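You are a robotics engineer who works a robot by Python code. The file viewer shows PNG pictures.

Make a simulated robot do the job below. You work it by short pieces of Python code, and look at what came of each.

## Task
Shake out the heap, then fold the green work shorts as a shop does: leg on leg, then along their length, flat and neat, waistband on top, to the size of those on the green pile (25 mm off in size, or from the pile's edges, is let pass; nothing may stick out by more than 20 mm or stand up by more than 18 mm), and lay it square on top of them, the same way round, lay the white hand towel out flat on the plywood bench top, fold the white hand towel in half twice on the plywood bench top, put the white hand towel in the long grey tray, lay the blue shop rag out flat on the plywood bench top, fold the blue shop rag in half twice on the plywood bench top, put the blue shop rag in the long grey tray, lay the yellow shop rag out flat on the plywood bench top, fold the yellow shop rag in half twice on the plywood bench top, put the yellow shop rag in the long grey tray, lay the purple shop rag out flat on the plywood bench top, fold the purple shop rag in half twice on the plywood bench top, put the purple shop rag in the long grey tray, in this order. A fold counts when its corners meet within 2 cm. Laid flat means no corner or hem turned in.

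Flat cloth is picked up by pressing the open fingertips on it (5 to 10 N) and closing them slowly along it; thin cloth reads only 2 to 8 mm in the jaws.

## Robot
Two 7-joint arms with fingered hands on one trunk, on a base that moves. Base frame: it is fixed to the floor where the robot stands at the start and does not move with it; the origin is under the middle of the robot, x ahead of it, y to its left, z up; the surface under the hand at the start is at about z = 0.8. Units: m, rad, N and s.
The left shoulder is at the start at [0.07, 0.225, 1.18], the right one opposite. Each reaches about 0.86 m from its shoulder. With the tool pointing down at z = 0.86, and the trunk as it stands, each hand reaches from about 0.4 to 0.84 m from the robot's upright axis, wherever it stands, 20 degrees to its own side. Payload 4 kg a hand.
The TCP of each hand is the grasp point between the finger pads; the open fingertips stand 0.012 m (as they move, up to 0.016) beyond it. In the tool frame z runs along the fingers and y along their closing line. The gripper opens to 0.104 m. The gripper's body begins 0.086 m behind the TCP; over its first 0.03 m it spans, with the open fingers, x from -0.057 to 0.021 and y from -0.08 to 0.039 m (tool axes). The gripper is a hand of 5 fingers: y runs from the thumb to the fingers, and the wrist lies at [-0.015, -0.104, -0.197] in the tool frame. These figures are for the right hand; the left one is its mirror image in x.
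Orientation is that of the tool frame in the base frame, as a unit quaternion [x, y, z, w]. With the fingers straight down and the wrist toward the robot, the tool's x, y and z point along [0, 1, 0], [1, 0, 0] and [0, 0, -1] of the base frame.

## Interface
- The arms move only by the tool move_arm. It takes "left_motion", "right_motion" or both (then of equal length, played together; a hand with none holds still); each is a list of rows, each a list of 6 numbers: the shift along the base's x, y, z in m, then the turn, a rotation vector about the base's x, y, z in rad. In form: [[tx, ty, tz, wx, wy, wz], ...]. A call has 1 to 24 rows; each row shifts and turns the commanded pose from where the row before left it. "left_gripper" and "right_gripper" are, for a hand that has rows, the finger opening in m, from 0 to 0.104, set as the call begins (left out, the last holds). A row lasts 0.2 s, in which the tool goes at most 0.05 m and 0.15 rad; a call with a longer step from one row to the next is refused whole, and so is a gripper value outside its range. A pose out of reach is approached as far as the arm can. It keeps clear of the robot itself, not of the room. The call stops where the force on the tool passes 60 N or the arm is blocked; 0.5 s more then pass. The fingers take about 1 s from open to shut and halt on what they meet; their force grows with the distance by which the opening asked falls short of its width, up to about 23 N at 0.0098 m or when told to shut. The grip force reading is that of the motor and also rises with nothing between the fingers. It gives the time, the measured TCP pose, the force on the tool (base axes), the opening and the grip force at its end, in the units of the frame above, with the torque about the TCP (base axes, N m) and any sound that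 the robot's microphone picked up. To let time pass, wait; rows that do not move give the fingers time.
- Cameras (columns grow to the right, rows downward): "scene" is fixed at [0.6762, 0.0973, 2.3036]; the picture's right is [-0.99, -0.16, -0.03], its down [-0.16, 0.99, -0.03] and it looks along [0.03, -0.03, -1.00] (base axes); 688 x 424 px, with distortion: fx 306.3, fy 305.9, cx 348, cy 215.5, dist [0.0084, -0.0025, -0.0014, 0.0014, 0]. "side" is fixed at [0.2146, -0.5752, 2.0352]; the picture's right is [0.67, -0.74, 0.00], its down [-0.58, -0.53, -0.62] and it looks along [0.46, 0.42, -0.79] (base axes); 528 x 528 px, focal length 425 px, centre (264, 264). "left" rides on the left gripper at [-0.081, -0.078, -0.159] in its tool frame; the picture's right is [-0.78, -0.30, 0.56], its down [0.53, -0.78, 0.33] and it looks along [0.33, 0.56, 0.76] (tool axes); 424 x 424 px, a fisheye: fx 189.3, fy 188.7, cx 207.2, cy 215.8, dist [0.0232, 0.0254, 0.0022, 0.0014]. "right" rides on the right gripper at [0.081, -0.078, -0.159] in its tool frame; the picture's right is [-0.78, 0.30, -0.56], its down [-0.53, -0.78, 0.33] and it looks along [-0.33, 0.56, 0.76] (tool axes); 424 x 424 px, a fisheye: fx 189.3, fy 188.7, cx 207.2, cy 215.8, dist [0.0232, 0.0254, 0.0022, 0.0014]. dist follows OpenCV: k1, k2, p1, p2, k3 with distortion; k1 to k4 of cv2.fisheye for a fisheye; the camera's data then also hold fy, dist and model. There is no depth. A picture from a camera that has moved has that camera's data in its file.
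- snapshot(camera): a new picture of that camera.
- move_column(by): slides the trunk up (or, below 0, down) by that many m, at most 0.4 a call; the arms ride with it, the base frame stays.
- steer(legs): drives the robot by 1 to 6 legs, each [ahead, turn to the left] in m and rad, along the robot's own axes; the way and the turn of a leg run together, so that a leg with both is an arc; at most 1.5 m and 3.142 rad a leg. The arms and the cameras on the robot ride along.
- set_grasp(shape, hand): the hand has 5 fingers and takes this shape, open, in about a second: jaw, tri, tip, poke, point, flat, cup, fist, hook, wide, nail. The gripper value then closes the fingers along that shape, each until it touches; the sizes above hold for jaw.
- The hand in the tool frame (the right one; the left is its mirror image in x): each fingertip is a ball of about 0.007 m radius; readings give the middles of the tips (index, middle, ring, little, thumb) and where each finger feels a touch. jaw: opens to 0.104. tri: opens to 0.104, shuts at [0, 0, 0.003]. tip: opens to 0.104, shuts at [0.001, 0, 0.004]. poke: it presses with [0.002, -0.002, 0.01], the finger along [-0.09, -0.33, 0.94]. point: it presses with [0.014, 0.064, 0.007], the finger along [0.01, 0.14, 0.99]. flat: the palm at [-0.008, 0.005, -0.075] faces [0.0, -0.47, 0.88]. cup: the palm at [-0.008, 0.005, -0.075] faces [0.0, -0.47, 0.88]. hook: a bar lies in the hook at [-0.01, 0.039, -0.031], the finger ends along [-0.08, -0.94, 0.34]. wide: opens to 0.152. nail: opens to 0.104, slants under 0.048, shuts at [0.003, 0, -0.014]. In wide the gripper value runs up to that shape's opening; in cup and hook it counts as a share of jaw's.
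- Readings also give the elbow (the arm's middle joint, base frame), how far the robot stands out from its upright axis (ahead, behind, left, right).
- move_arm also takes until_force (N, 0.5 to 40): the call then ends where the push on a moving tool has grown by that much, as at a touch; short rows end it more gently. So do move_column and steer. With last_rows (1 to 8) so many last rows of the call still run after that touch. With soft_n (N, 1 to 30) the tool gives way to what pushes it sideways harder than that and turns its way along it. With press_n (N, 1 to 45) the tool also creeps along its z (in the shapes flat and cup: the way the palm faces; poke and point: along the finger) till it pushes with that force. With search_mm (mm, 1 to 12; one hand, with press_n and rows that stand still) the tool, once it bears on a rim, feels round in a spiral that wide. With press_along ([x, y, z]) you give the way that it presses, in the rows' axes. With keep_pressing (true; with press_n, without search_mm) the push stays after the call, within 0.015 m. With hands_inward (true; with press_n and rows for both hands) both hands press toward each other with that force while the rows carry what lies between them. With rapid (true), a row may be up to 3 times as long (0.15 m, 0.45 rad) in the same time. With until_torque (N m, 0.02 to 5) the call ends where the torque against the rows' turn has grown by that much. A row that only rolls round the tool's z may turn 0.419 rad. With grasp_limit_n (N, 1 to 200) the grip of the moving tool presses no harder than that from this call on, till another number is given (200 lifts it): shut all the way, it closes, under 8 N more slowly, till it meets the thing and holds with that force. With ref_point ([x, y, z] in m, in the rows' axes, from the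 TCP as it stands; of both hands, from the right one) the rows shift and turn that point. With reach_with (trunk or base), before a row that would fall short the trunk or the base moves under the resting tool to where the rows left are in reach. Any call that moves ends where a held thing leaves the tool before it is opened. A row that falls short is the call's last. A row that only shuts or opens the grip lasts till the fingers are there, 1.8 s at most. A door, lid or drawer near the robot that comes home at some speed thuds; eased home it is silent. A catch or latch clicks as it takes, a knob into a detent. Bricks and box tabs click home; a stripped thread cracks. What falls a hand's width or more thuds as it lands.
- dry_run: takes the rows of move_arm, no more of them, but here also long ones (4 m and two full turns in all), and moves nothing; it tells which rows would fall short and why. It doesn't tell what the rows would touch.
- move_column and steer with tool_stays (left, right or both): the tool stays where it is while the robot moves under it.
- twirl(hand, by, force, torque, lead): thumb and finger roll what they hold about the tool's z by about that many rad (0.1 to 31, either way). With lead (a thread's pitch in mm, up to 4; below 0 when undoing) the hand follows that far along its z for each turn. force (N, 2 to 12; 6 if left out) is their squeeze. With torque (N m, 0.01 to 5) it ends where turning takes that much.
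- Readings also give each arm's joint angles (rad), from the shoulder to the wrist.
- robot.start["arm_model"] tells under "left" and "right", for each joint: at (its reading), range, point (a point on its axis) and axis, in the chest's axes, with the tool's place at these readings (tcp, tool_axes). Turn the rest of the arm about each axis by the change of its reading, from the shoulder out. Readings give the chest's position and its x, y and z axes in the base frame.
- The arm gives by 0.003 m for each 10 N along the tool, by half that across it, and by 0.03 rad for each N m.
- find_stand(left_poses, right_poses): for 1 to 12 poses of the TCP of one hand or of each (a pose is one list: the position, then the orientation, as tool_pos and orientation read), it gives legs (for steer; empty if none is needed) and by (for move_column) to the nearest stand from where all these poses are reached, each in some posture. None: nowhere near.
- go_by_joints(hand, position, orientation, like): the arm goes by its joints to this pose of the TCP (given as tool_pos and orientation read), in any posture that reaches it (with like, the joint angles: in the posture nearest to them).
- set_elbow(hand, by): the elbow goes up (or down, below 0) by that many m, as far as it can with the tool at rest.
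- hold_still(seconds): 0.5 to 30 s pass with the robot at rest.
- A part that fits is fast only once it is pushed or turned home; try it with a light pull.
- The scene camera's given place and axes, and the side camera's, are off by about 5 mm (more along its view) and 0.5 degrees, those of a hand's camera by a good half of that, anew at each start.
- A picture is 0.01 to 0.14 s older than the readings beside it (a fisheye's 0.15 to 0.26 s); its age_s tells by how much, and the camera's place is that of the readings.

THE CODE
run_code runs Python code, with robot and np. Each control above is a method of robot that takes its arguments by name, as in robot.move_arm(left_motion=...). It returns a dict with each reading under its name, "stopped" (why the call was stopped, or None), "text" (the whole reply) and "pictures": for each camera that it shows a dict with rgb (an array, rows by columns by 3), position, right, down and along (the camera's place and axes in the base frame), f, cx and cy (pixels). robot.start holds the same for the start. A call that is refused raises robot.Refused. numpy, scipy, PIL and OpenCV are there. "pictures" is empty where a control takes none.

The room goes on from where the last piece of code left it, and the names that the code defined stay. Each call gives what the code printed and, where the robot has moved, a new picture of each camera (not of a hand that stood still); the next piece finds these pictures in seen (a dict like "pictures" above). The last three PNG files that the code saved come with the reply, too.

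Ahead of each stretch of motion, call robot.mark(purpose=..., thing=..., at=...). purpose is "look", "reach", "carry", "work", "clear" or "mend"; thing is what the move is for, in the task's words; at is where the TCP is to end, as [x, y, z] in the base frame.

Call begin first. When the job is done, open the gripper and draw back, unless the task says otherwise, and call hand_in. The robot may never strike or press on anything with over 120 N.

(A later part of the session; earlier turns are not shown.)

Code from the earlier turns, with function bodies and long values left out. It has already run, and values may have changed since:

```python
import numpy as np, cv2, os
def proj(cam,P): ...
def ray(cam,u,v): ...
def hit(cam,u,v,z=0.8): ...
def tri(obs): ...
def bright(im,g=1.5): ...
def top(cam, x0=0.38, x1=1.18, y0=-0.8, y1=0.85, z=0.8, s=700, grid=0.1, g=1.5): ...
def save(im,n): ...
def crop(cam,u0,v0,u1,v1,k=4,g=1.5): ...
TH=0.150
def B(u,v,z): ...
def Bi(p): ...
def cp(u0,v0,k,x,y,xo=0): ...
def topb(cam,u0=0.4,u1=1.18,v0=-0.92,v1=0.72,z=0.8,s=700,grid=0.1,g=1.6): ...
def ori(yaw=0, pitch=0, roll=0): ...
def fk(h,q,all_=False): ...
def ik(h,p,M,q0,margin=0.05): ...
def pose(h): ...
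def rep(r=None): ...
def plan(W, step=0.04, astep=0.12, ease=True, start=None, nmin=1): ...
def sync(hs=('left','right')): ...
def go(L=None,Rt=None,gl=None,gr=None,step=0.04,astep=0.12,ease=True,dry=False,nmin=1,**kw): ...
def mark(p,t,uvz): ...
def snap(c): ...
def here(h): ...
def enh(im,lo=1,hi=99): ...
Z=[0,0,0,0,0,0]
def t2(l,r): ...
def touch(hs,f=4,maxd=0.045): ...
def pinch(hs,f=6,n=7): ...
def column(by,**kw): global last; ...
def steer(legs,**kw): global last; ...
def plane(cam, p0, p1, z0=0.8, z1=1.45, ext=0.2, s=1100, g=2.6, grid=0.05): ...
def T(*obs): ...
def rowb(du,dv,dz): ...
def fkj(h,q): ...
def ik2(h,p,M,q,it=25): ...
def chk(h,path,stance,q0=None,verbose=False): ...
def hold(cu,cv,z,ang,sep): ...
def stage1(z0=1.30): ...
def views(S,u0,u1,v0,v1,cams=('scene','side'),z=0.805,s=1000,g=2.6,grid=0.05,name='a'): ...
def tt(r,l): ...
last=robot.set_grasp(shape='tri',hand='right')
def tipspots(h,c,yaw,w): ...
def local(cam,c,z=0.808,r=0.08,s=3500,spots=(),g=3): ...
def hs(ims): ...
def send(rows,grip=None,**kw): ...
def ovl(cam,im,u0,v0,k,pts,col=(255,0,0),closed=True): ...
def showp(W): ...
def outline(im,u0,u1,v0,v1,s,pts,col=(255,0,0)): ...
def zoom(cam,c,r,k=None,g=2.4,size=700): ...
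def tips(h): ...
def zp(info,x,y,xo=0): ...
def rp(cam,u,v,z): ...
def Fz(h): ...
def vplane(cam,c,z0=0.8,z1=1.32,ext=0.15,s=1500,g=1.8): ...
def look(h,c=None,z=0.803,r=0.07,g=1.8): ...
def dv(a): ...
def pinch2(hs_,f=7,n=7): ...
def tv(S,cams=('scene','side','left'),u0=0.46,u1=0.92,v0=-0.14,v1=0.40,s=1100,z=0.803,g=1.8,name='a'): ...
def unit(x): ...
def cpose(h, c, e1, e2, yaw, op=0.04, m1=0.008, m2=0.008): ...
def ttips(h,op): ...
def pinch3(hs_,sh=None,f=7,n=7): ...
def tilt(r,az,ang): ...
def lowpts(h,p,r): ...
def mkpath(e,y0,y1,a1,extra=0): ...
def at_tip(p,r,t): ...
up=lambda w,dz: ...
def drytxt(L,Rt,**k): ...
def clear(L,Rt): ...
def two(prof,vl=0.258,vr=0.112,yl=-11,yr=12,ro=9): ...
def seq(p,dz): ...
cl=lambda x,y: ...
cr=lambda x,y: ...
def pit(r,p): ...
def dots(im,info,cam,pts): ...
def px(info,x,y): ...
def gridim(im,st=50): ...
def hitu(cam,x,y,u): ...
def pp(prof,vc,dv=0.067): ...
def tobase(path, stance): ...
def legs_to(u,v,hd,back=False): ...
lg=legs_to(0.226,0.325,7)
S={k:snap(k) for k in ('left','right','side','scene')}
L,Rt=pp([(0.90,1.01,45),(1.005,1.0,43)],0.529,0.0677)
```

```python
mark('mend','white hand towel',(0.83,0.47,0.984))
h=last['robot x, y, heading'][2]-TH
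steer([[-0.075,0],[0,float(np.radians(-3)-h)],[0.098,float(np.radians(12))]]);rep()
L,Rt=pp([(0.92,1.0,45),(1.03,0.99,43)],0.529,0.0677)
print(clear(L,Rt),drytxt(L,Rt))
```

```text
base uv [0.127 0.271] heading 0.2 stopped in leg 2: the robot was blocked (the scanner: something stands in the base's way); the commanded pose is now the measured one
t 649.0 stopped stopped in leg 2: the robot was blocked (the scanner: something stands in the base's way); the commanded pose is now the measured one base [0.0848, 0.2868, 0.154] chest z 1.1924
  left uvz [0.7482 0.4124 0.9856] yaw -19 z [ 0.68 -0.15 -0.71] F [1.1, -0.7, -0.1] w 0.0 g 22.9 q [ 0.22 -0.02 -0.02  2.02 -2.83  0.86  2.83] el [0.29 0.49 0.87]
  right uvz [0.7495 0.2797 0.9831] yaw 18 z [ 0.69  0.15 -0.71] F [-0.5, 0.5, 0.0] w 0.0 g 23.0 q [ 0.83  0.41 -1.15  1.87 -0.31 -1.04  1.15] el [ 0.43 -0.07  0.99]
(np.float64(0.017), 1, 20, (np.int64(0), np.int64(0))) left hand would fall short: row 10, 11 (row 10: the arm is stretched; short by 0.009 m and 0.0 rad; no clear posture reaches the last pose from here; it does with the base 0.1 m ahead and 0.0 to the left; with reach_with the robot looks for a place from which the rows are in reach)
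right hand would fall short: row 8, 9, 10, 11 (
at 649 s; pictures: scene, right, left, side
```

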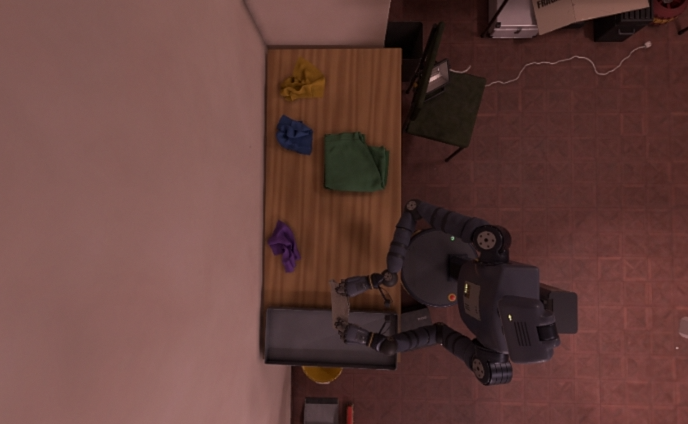

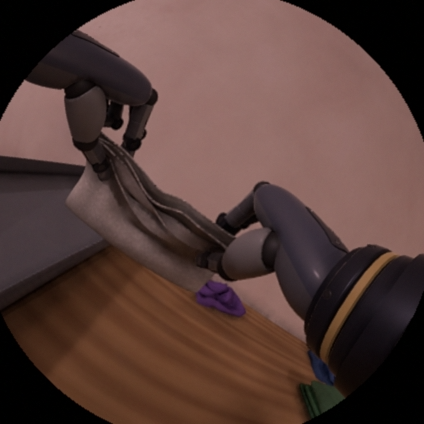

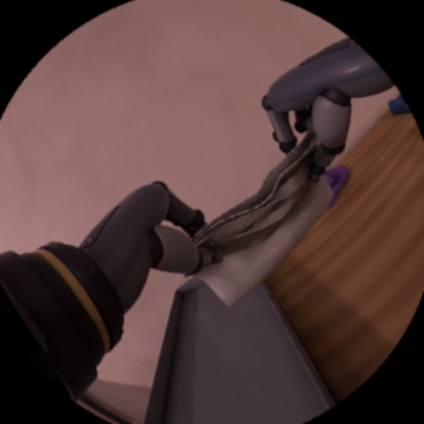

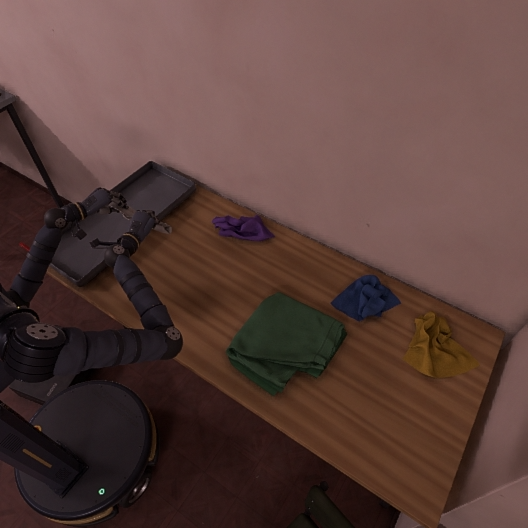

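```python
S0=robot.start['pictures'];S={k:snap(k) for k in ('side','scene')}
a=np.hstack([topb(c,-0.25,0.65,-0.05,0.95,z=0.15,s=800,g=2.4,grid=0.1) for c in (S0['scene'],S['scene'])])
b=np.hstack([topb(c,-0.25,0.65,-0.05,0.95,z=0.15,s=800,g=2.4,grid=0.1) for c in (S0['side'],S['side'])])
save(a,'a');save(b,'b');print(last['text'])
```

```text
t: 649.0
left_tool_pos: [0.6782, 0.5196, 0.9856]
left_orientation: [0.701, 0.604, 0.268, 0.267]
left_contact_force: [1.1, -0.7, -0.1]
left_ft_torque: [-0.01, -0.01, 0.01]
left_width: 0.0
left_finger_force: 22.9
left_shape: tri
left_fingertips: [[-0.0106, 0.0037, 0.005], [0.0078, 0.0055, 0.0043], [0.0246, -0.0056, -0.0646], [0.0376, -0.0061, -0.0704], [-0.0002, -0.0105, 0.0042]]
left_joint angles: [0.223, -0.019, -0.023, 2.021, -2.827, 0.855, 2.827]
left_elbow: [0.2163, 0.5252, 0.8738]
right_tool_pos: [0.6993, 0.3886, 0.9831]
right_orientation: [0.496, 0.78, 0.306, 0.226]
right_contact_force: [-0.5, 0.5, 0.0]
right_ft_torque: [0.0, -0.02, 0.03]
right_width: 0.0
right_finger_force: 23.0
right_shape: tri
right_fingertips: [[0.0087, 0.0017, 0.0034], [-0.0097, 0.0045, 0.0051], [-0.0253, -0.0036, -0.0654], [-0.037, -0.005, -0.0702], [-0.0007, -0.0119, 0.0041]]
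right_joint angles: [0.827, 0.408, -1.15, 1.874, -0.314, -1.044, 1.147]
right_elbow: [0.4362, -0.0024, 0.991]
trunk travel left (down, up): [-0.688, 0.252]
robot x, y, heading: [0.0848, 0.2868, 0.154]
stands out: [0.644, 0.27, 0.308, 0.41]
chest position: [0.0879, 0.2864, 1.1924]
chest axes: [[0.9891, 0.1471, -0.0002], [-0.1471, 0.9891, 0.0], [0.0002, 0.0, 1.0]]
stops so far: 3
stopped in leg 2: the robot was blocked (the scanner: something stands in the base's way); the commanded pose is now the measured one
at 649 s; pictures: a.png, b.png
```

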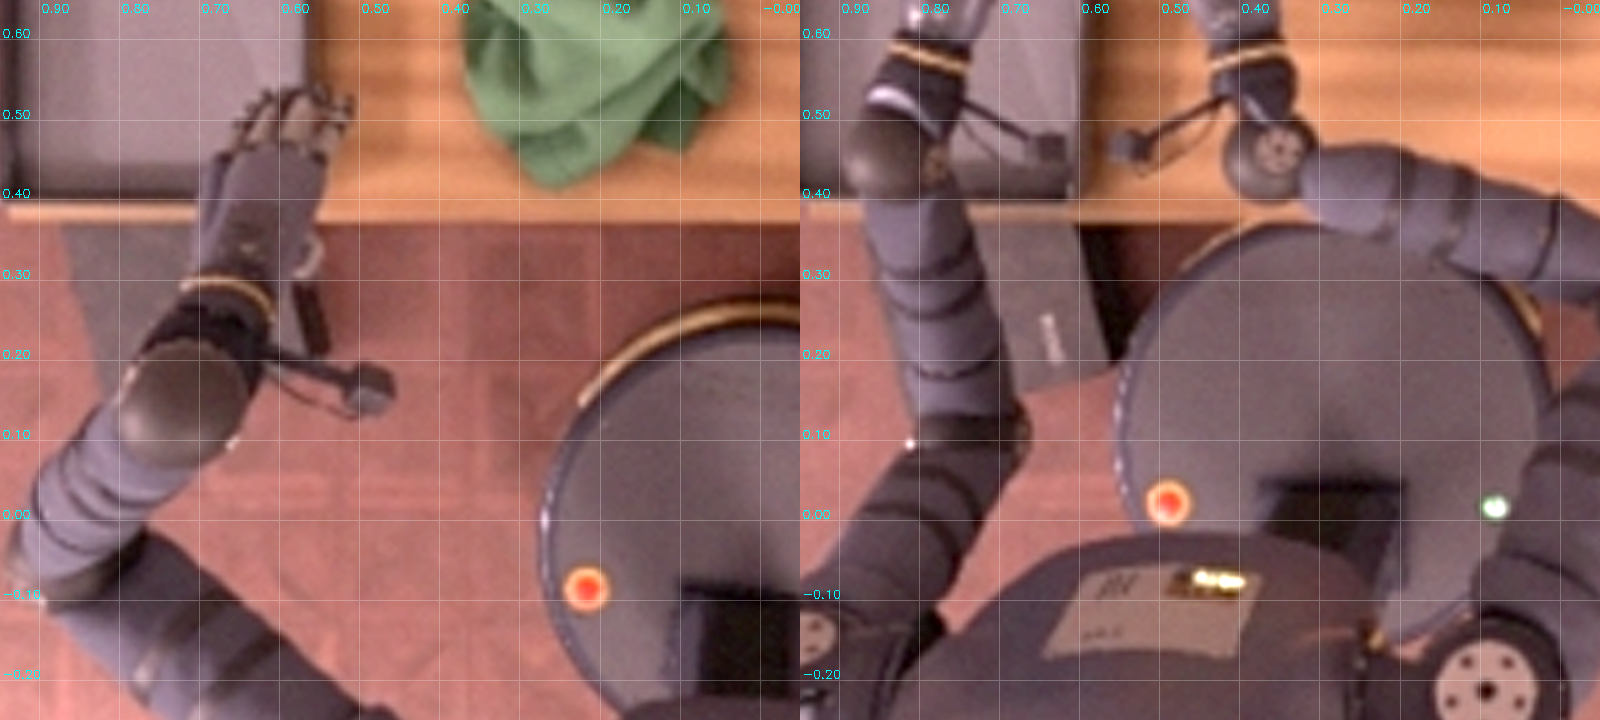

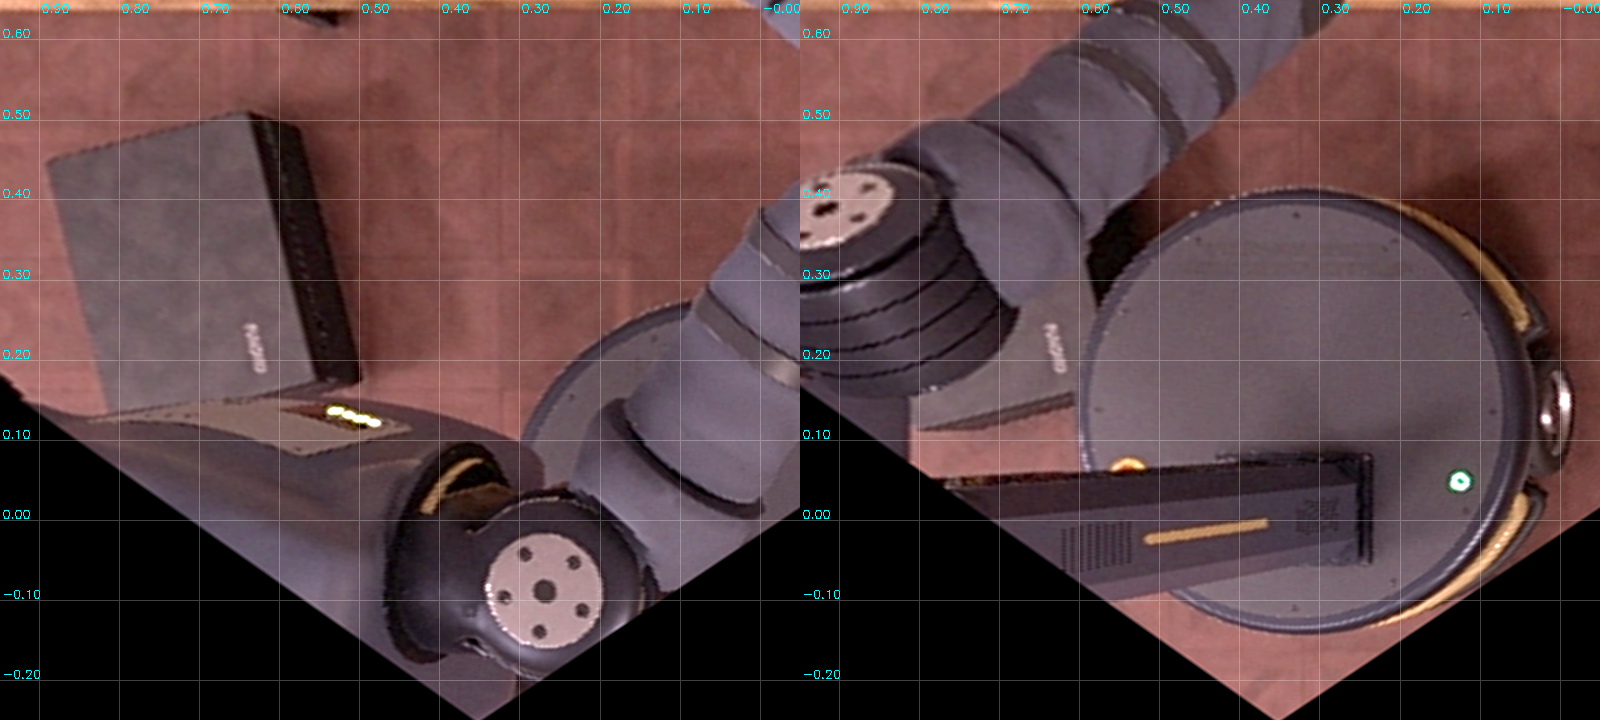

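```python
lay=[(0.86,0.97,46),(0.905,0.905,45),(0.89,0.865,42),(0.862,0.826,37)]
for hd in (0.2,6,11):
    st=(0.127,0.271,hd,1.192)
    L2,R2=pp(lay,0.533,0.0677)
    print(hd,drytxt(tobase(L2,st),tobase(R2,st)))
    print('   ',chk('left',L2,st,verbose=hd==11));print('   ',chk('right',R2,st,verbose=hd==11))
```

```text
0.2 right hand would fall short: row 9, 10 (row 9: the arm would meet the robot's body; short by 0.019 m and 0.0 rad; the last pose is in reach with the trunk moved by -0.2 m; with reach_with the robot looks for a place from which the rows are in reach)
    e0.000/0.000 x0.52 m0.60 | e0.000/0.000 x0.58 m0.61 | e0.000/0.000 x0.58 m0.61 | e0.000/0.000 x0.57 m0.62
    e0.000/0.000 x0.60 m0.16 | e0.017/0.017 x0.64 m0.04 | e0.019/0.019 x0.64 m0.04 | e0.014/0.014 x0.64 m0.04
6 every row is in reach
    e0.000/0.000 x0.54 m0.56 | e0.000/0.000 x0.60 m0.55 | e0.000/0.000 x0.60 m0.56 | e0.000/0.000 x0.59 m0.58
    e0.000/0.000 x0.58 m0.31 | e0.000/0.000 x0.63 m0.14 | e0.000/0.000 x0.63 m0.12 | e0.000/0.000 x0.63 m0.16
11 every row is in reach
    left [0.86 0.6  0.97] e0.000/0.000 x0.55 m0.50 [ 0.71  0.1   0.06  1.19 -2.2   0.72  2.24] el [0.37 0.58 0.96] wr [0.66 0.67 1.04]
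    left [0.9 0.6 0.9] e0.000/0.000 x0.61 m0.48 [ 0.87  0.08  0.05  0.7  -1.88  0.57  1.79] el [0.41 0.58 0.99] wr [0.7  0.67 0.98]
    left [0.89 0.6  0.86] e0.000/0.000 x0.62 m0.49 [ 0.82  0.09  0.04  0.69 -1.86  0.57  1.78] el [0.4  0.58 0.98] wr [0.69 0.67 0.95]
    left [0.86 0.6  0.83] e0.000/0.000 x0.61 m0.52 [ 0.74  0.12 -0.02  0.77 -1.94  0.58  1.93] el [0.38 0.59 0.96] wr [0.67 0.67 0.92]
    e0.000/0.000 x0.55 m0.50 | e0.000/0.000 x0.61 m0.48 | e0.000/0.000 x0.62 m0.49 | e0.000/0.000 x0.61 m0.52
    right [0.86 0.47 0.97] e0.000/0.000 x0.56 m0.44 [ 0.99  0.04 -1.12  1.16 -0.43 -0.91  1.27] el [0.51 0.12 1.02] wr [0.66 0.4  1.04]
    right [0.9  0.47 0.9 ] e0.000/0.000 x0.61 m0.32 [ 1.02 -0.08 -1.14  0.73 -0.6  -0.66  1.52] el [0.51 0.16 1.03] wr [0.7  0.4  0.98]
    right [0.89 0.47 0.86] e0.000/0.000 x0.62 m0.31 [ 0.98 -0.1  -1.15  0.7  -0.61 -0.65  1.56] el [0.5  0.16 1.02] wr [0.69 0.4  0.95]
    right [0.86 0.47 0.83] e0.000/0.000 x0.61 m0.32 [ 0.91 -0.08 -1.16  0.75 -0.53 -0.68  1.5 ] el [0.49 0.16 1.  ] wr [0.67 0.4  0.92]
    e0.000/0.000 x0.56 m0.44 | e0.000/0.000 x0.61 m0.32 | e0.000/0.000 x0.62 m0.31 | e0.000/0.000 x0.61 m0.32
at 649 s; pictures: scene, side
```

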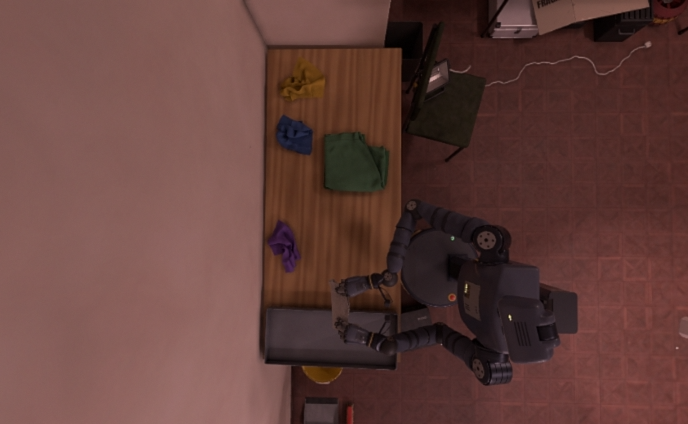

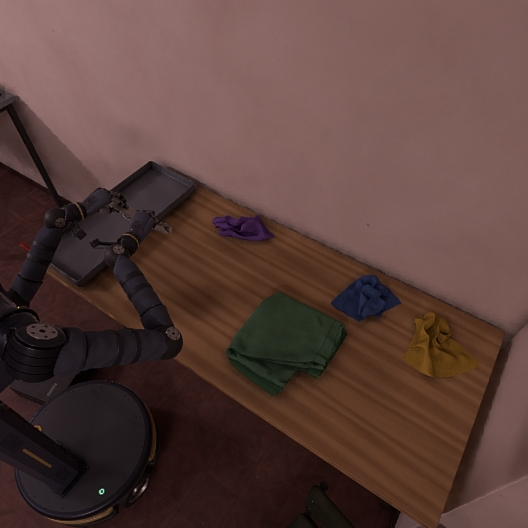

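```python
mark('carry','white hand towel',(0.862,0.533,0.826))
steer([[0,float(np.radians(11)-(last['robot x, y, heading'][2]-TH))]])
L,Rt=pp([(0.85,0.96,46),(0.895,0.915,45)],0.533,0.0677)
print(clear(L,Rt));d=drytxt(L,Rt);print(d)
if 'every row' in d: go(L,Rt,step=0.03,astep=0.09)
rep()
S={k:snap(k) for k in ('left','right','side','scene')}
imL,iL=zoom(S['left'],(0.92,0.533,0.86),150,g=1.9,size=800);imR,iR=zoom(S['right'],(0.92,0.533,0.86),150,g=1.9,size=800)
save(hs([gridim(imL),gridim(imR)]),'a')
save(np.hstack([topb(S[k],0.65,1.16,0.33,0.75,z=0.84,s=1100,g=1.8,grid=0.05) for k in ('scene','side','left','right')]),'b')
```

```text
base uv [0.128 0.268] heading 10.9 None
(np.float64(0.017), 1, 13, (np.int64(0), np.int64(0)))
every row is in reach
t 652.6 stopped None base [0.0866, 0.2841, 0.339] chest z 1.1926
  left uvz [0.8954 0.5993 0.9157] yaw -18 z [ 0.67 -0.16 -0.72] F [0.2, 0.1, 0.2] w 0.0 g 23.6 q [ 0.81  0.19 -0.18  0.85 -1.79  0.5   1.99] el [0.39 0.61 0.99]
  right uvz [0.8948 0.4657 0.9158] yaw 18 z [ 0.67  0.16 -0.72] F [-0.4, 0.1, 0.3] w 0.0 g 22.6 q [ 1.03 -0.04 -1.2   0.84 -0.52 -0.73  1.48] el [0.51 0.15 1.03]
at 653 s; pictures: scene, right, left, side, a.png, b.png
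```

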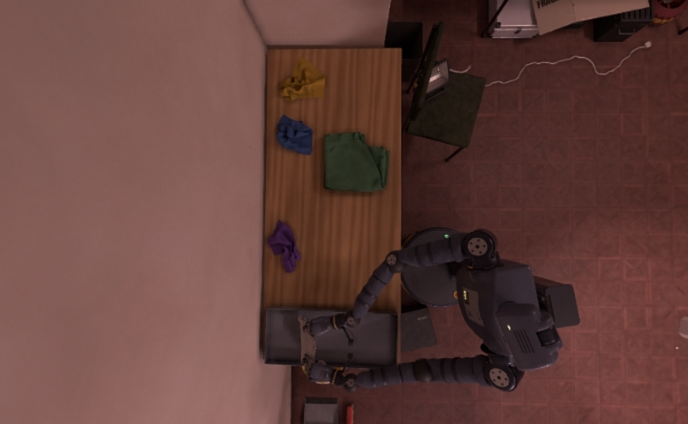

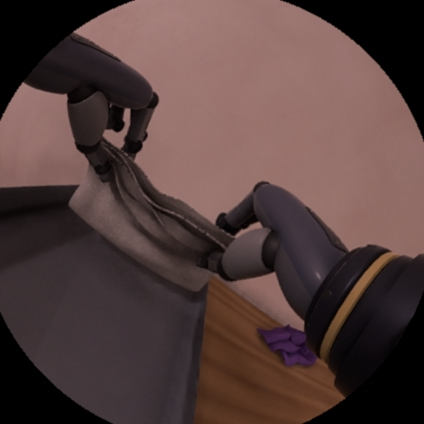

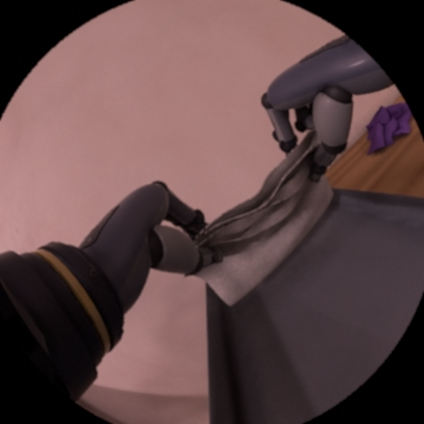

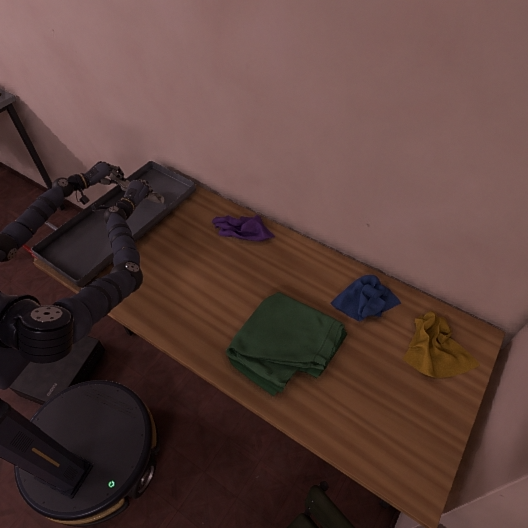

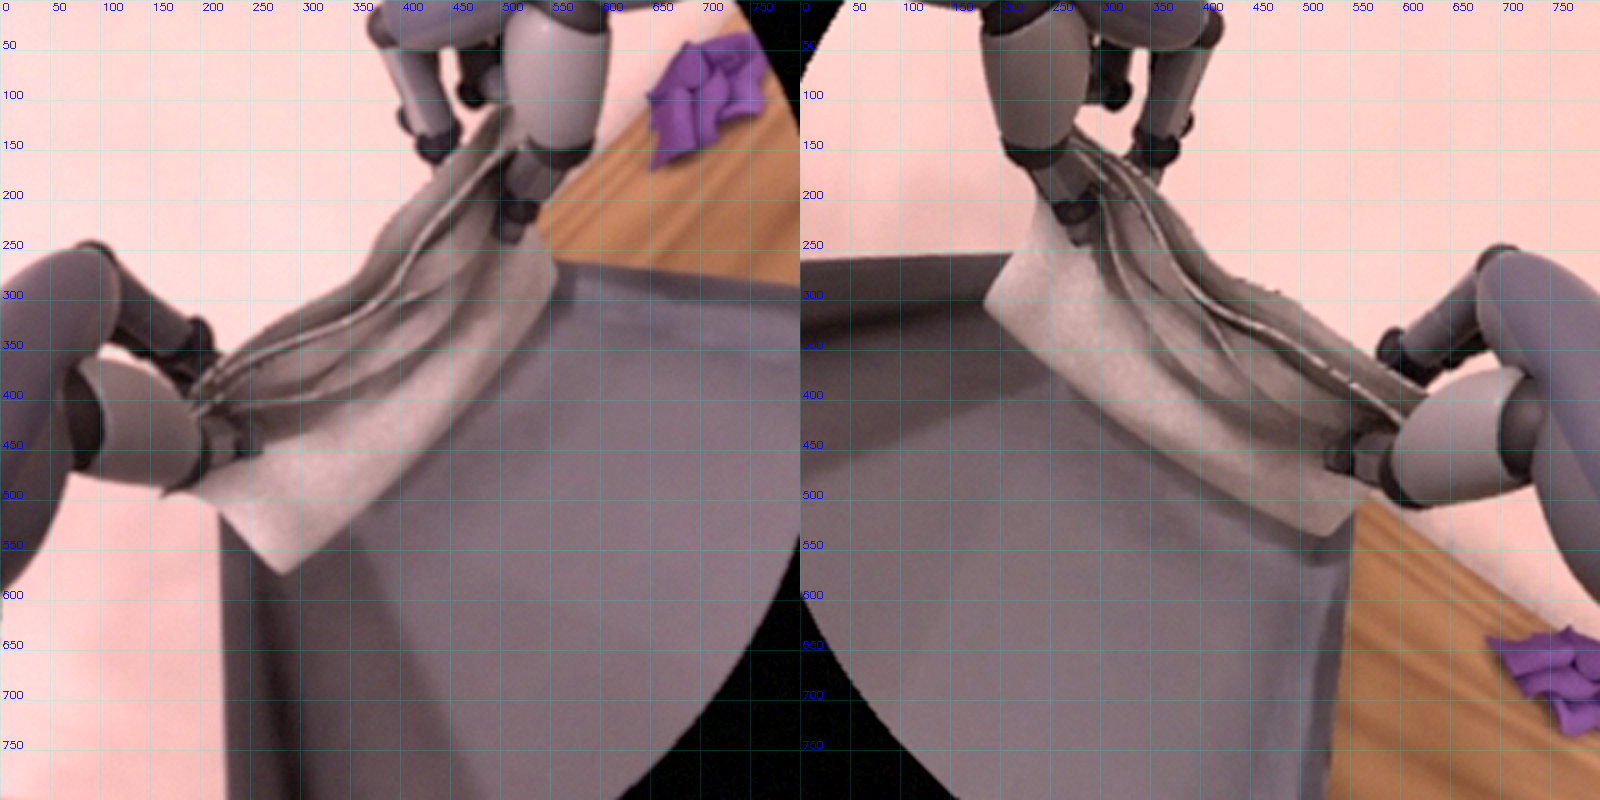

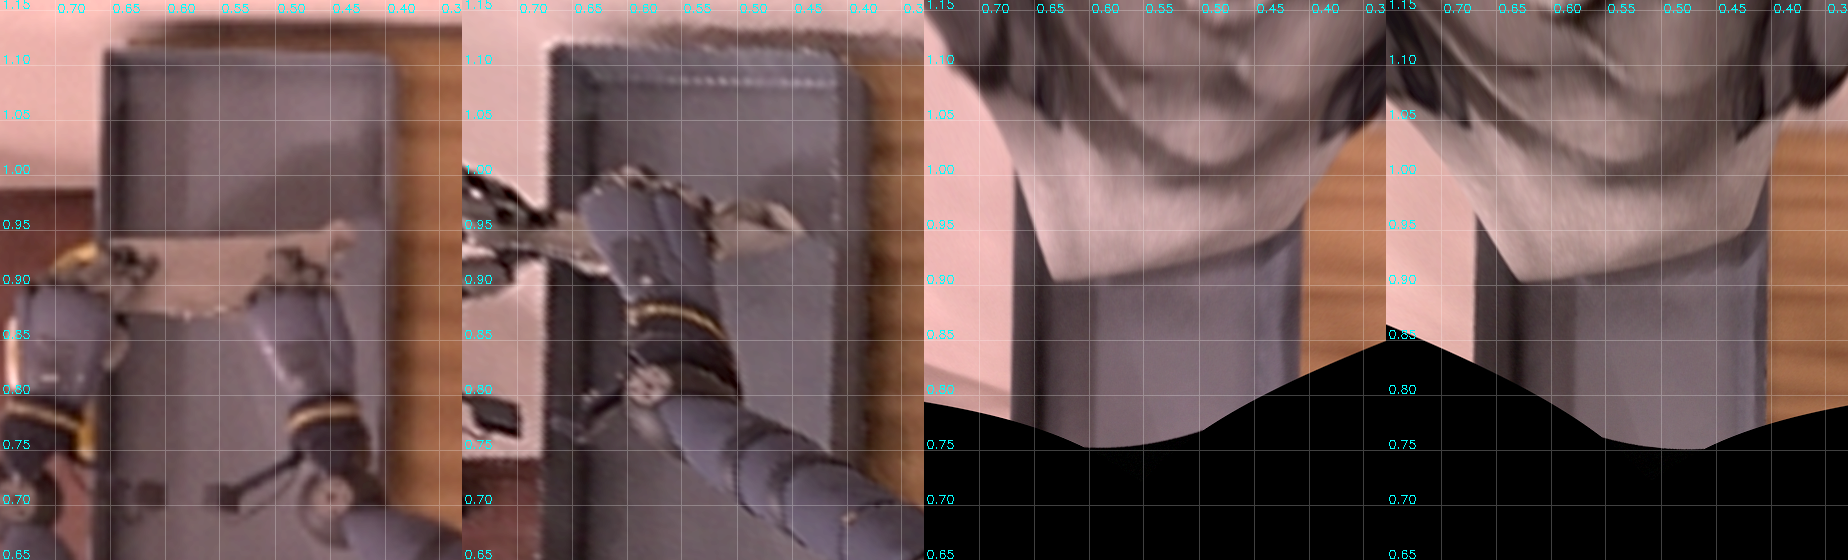

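```python
L,Rt=pp([(0.911,0.890,47),(0.893,0.863,44),(0.868,0.842,40),(0.850,0.828,37)],0.540,0.0677)
print(clear(L,Rt));d=drytxt(L,Rt);print(d)
if 'every row' in d: go(L,Rt,step=0.012,astep=0.05,until_force=6)
rep()
S={k:snap(k) for k in ('left','right','side','scene')}
imL,iL=zoom(S['left'],(0.86,0.54,0.82),150,g=1.9,size=800);imR,iR=zoom(S['right'],(0.86,0.54,0.82),150,g=1.9,size=800)
save(hs([imL,imR]),'a')
save(np.hstack([topb(S[k],0.65,1.16,0.33,0.75,z=0.815,s=1500,g=1.8,grid=0.05) for k in ('scene','side')]),'b')
```

```text
(np.float64(0.018), 0, 7, (np.int64(0), np.int64(0)))
every row is in reach
t 659.2 stopped None base [0.0866, 0.2841, 0.339] chest z 1.1923
  left uvz [0.8513 0.6071 0.8292] yaw -16 z [ 0.57 -0.15 -0.81] F [0.1, -0.7, 0.0] w 0.0 g 22.9 q [ 0.69  0.23 -0.22  0.87 -1.82  0.51  2.06] el [0.36 0.62 0.96]
  right uvz [0.8491 0.4706 0.8283] yaw 16 z [ 0.56  0.16 -0.81] F [-0.2, 1.0, 0.7] w 0.0 g 23.0 q [ 1.04 -0.05 -1.5   0.81 -0.32 -0.79  1.68] el [0.51 0.15 1.03]
at 659 s; pictures: scene, right, left, side, a.png, b.png
```

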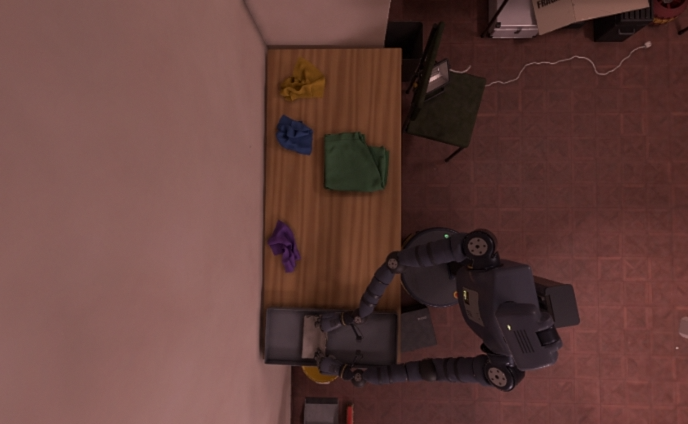

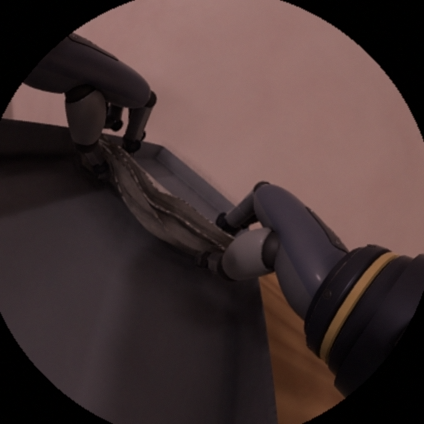

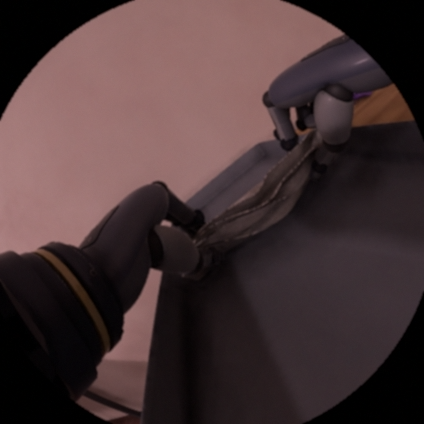

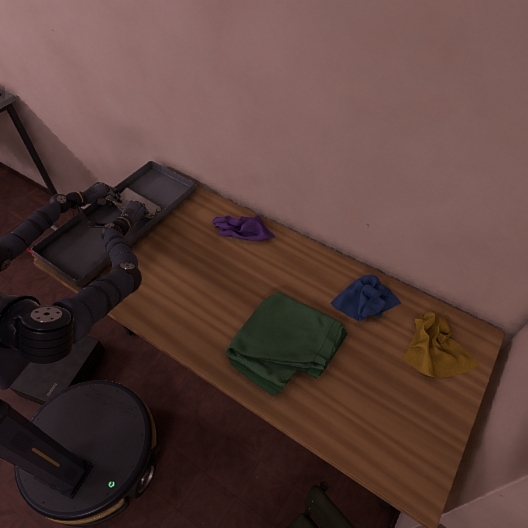

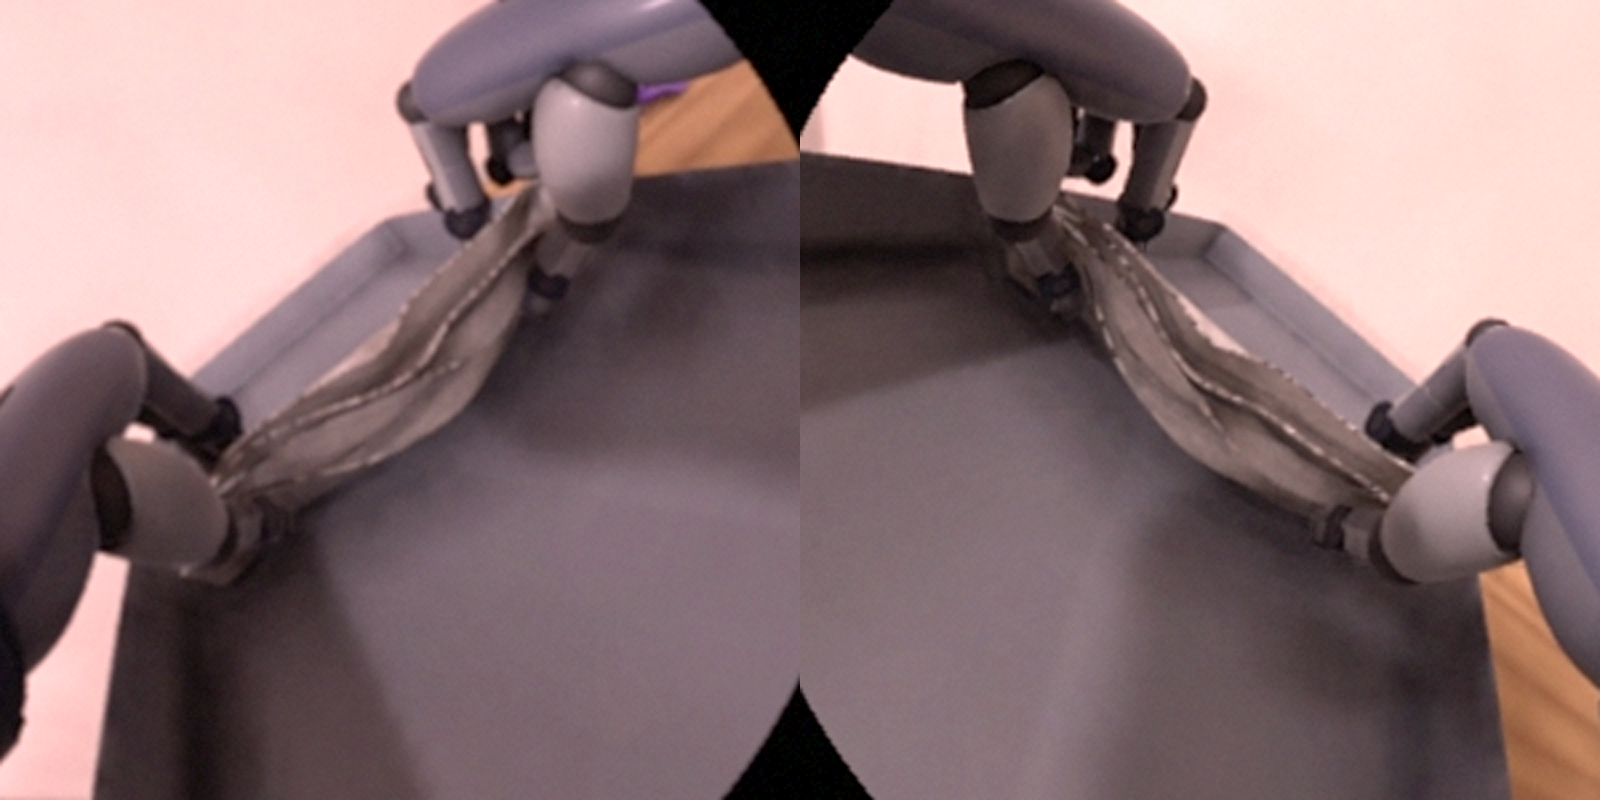

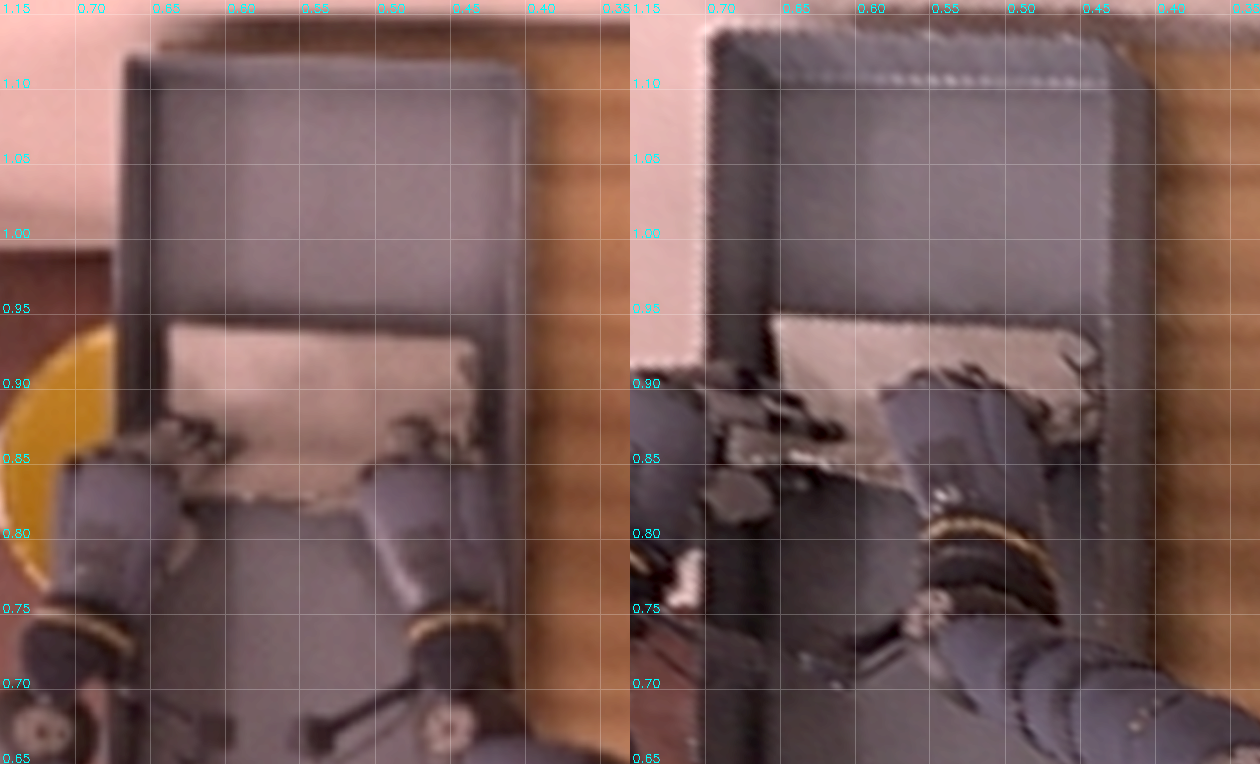

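```python
mark('clear','white hand towel',(0.76,0.54,0.90))
send({h:[rowb(0,0,0.003),Z,rowb(-0.004,0,0.001)] for h in ('left','right')},{'left':0.028,'right':0.028})
L,Rt=pp([(0.81,0.835,38),(0.775,0.845,37),(0.755,0.90,28)],0.540,0.068)
go(L,Rt,step=0.018,astep=0.07)
rep()
S={k:snap(k) for k in ('left','right','side','scene')}
imL,iL=zoom(S['left'],(0.85,0.56,0.81),100,g=2.0,size=800);imR,iR=zoom(S['right'],(0.85,0.54,0.81),110,g=2.0,size=800)
save(hs([imL,imR]),'a')
save(np.hstack([topb(S[k],0.75,1.0,0.38,0.70,z=0.812,s=1500,g=1.8,grid=0.02) for k in ('scene','side','left','right')]),'b')
```

```text
t 663.7 stopped None base [0.0866, 0.2841, 0.339] chest z 1.1918
  left uvz [0.7547 0.6094 0.8991] yaw -14 z [ 0.44 -0.15 -0.89] F [0.3, -0.2, -0.9] w 0.0292 g 0.0 q [ 0.48  0.4  -0.17  1.53 -2.3   0.87  2.78] el [0.29 0.65 0.93]
  right uvz [0.7553 0.4719 0.8995] yaw 15 z [ 0.43  0.16 -0.89] F [0.1, -0.1, 0.4] w 0.0281 g 0.1 q [ 1.07  0.12 -1.42  1.42 -0.02 -1.2   1.42] el [0.53 0.1  1.04]
at 664 s; pictures: scene, right, left, side, a.png, b.png
```

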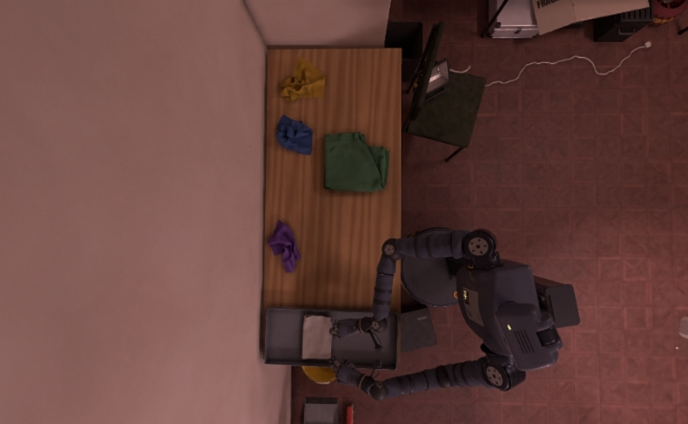

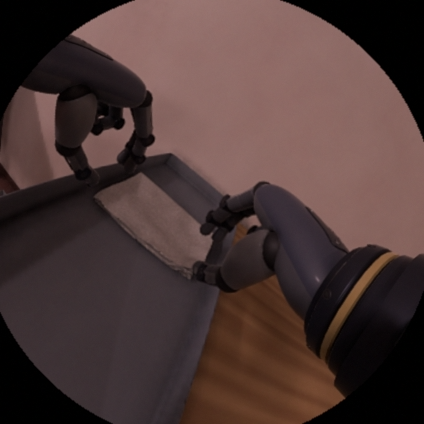

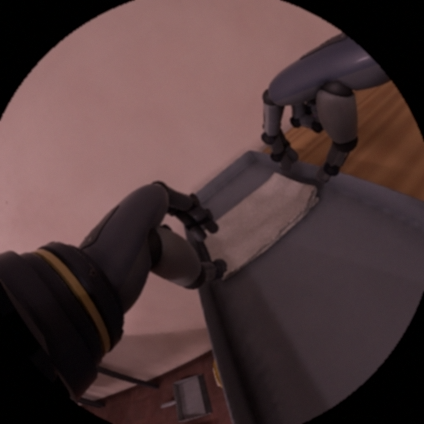

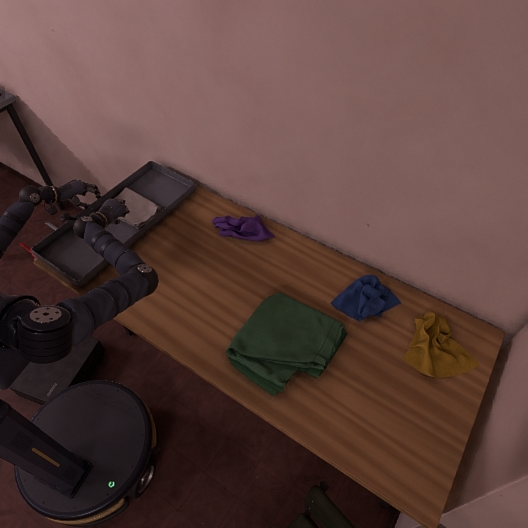

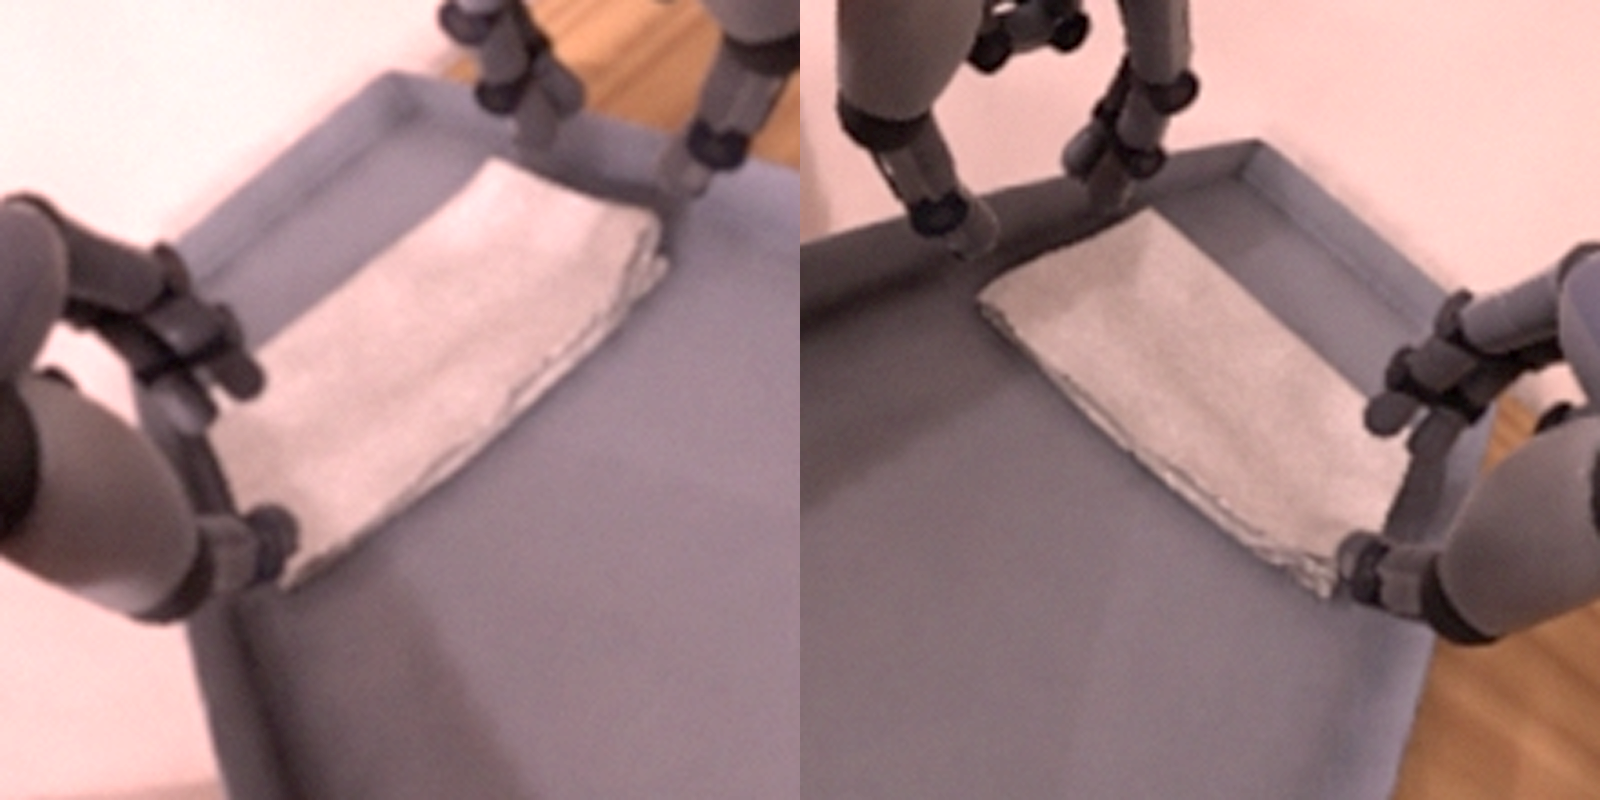

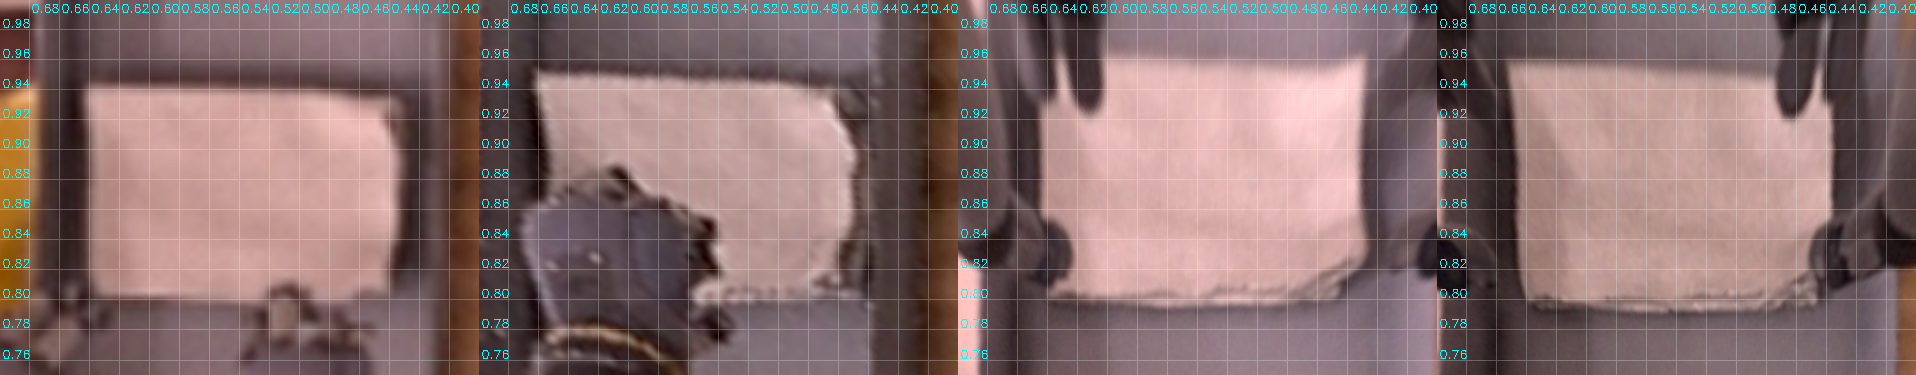

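```python
imL,iL=zoom(S['left'],(0.805,0.625,0.81),22,g=3.0,size=600);imR,iR=zoom(S['right'],(0.805,0.625,0.81),22,g=3.0,size=600)
im3,_=zoom(S['scene'],(0.82,0.61,0.81),14,g=2.0,size=600)
save(hs([imL,imR,im3]),'a')
save(hs([topb(S[k],0.76,0.88,0.56,0.68,z=0.808,s=5000,g=2.8,grid=0.02) for k in ('left','right')]),'b')
```

```text
at 664 s; pictures: a.png, b.png
```

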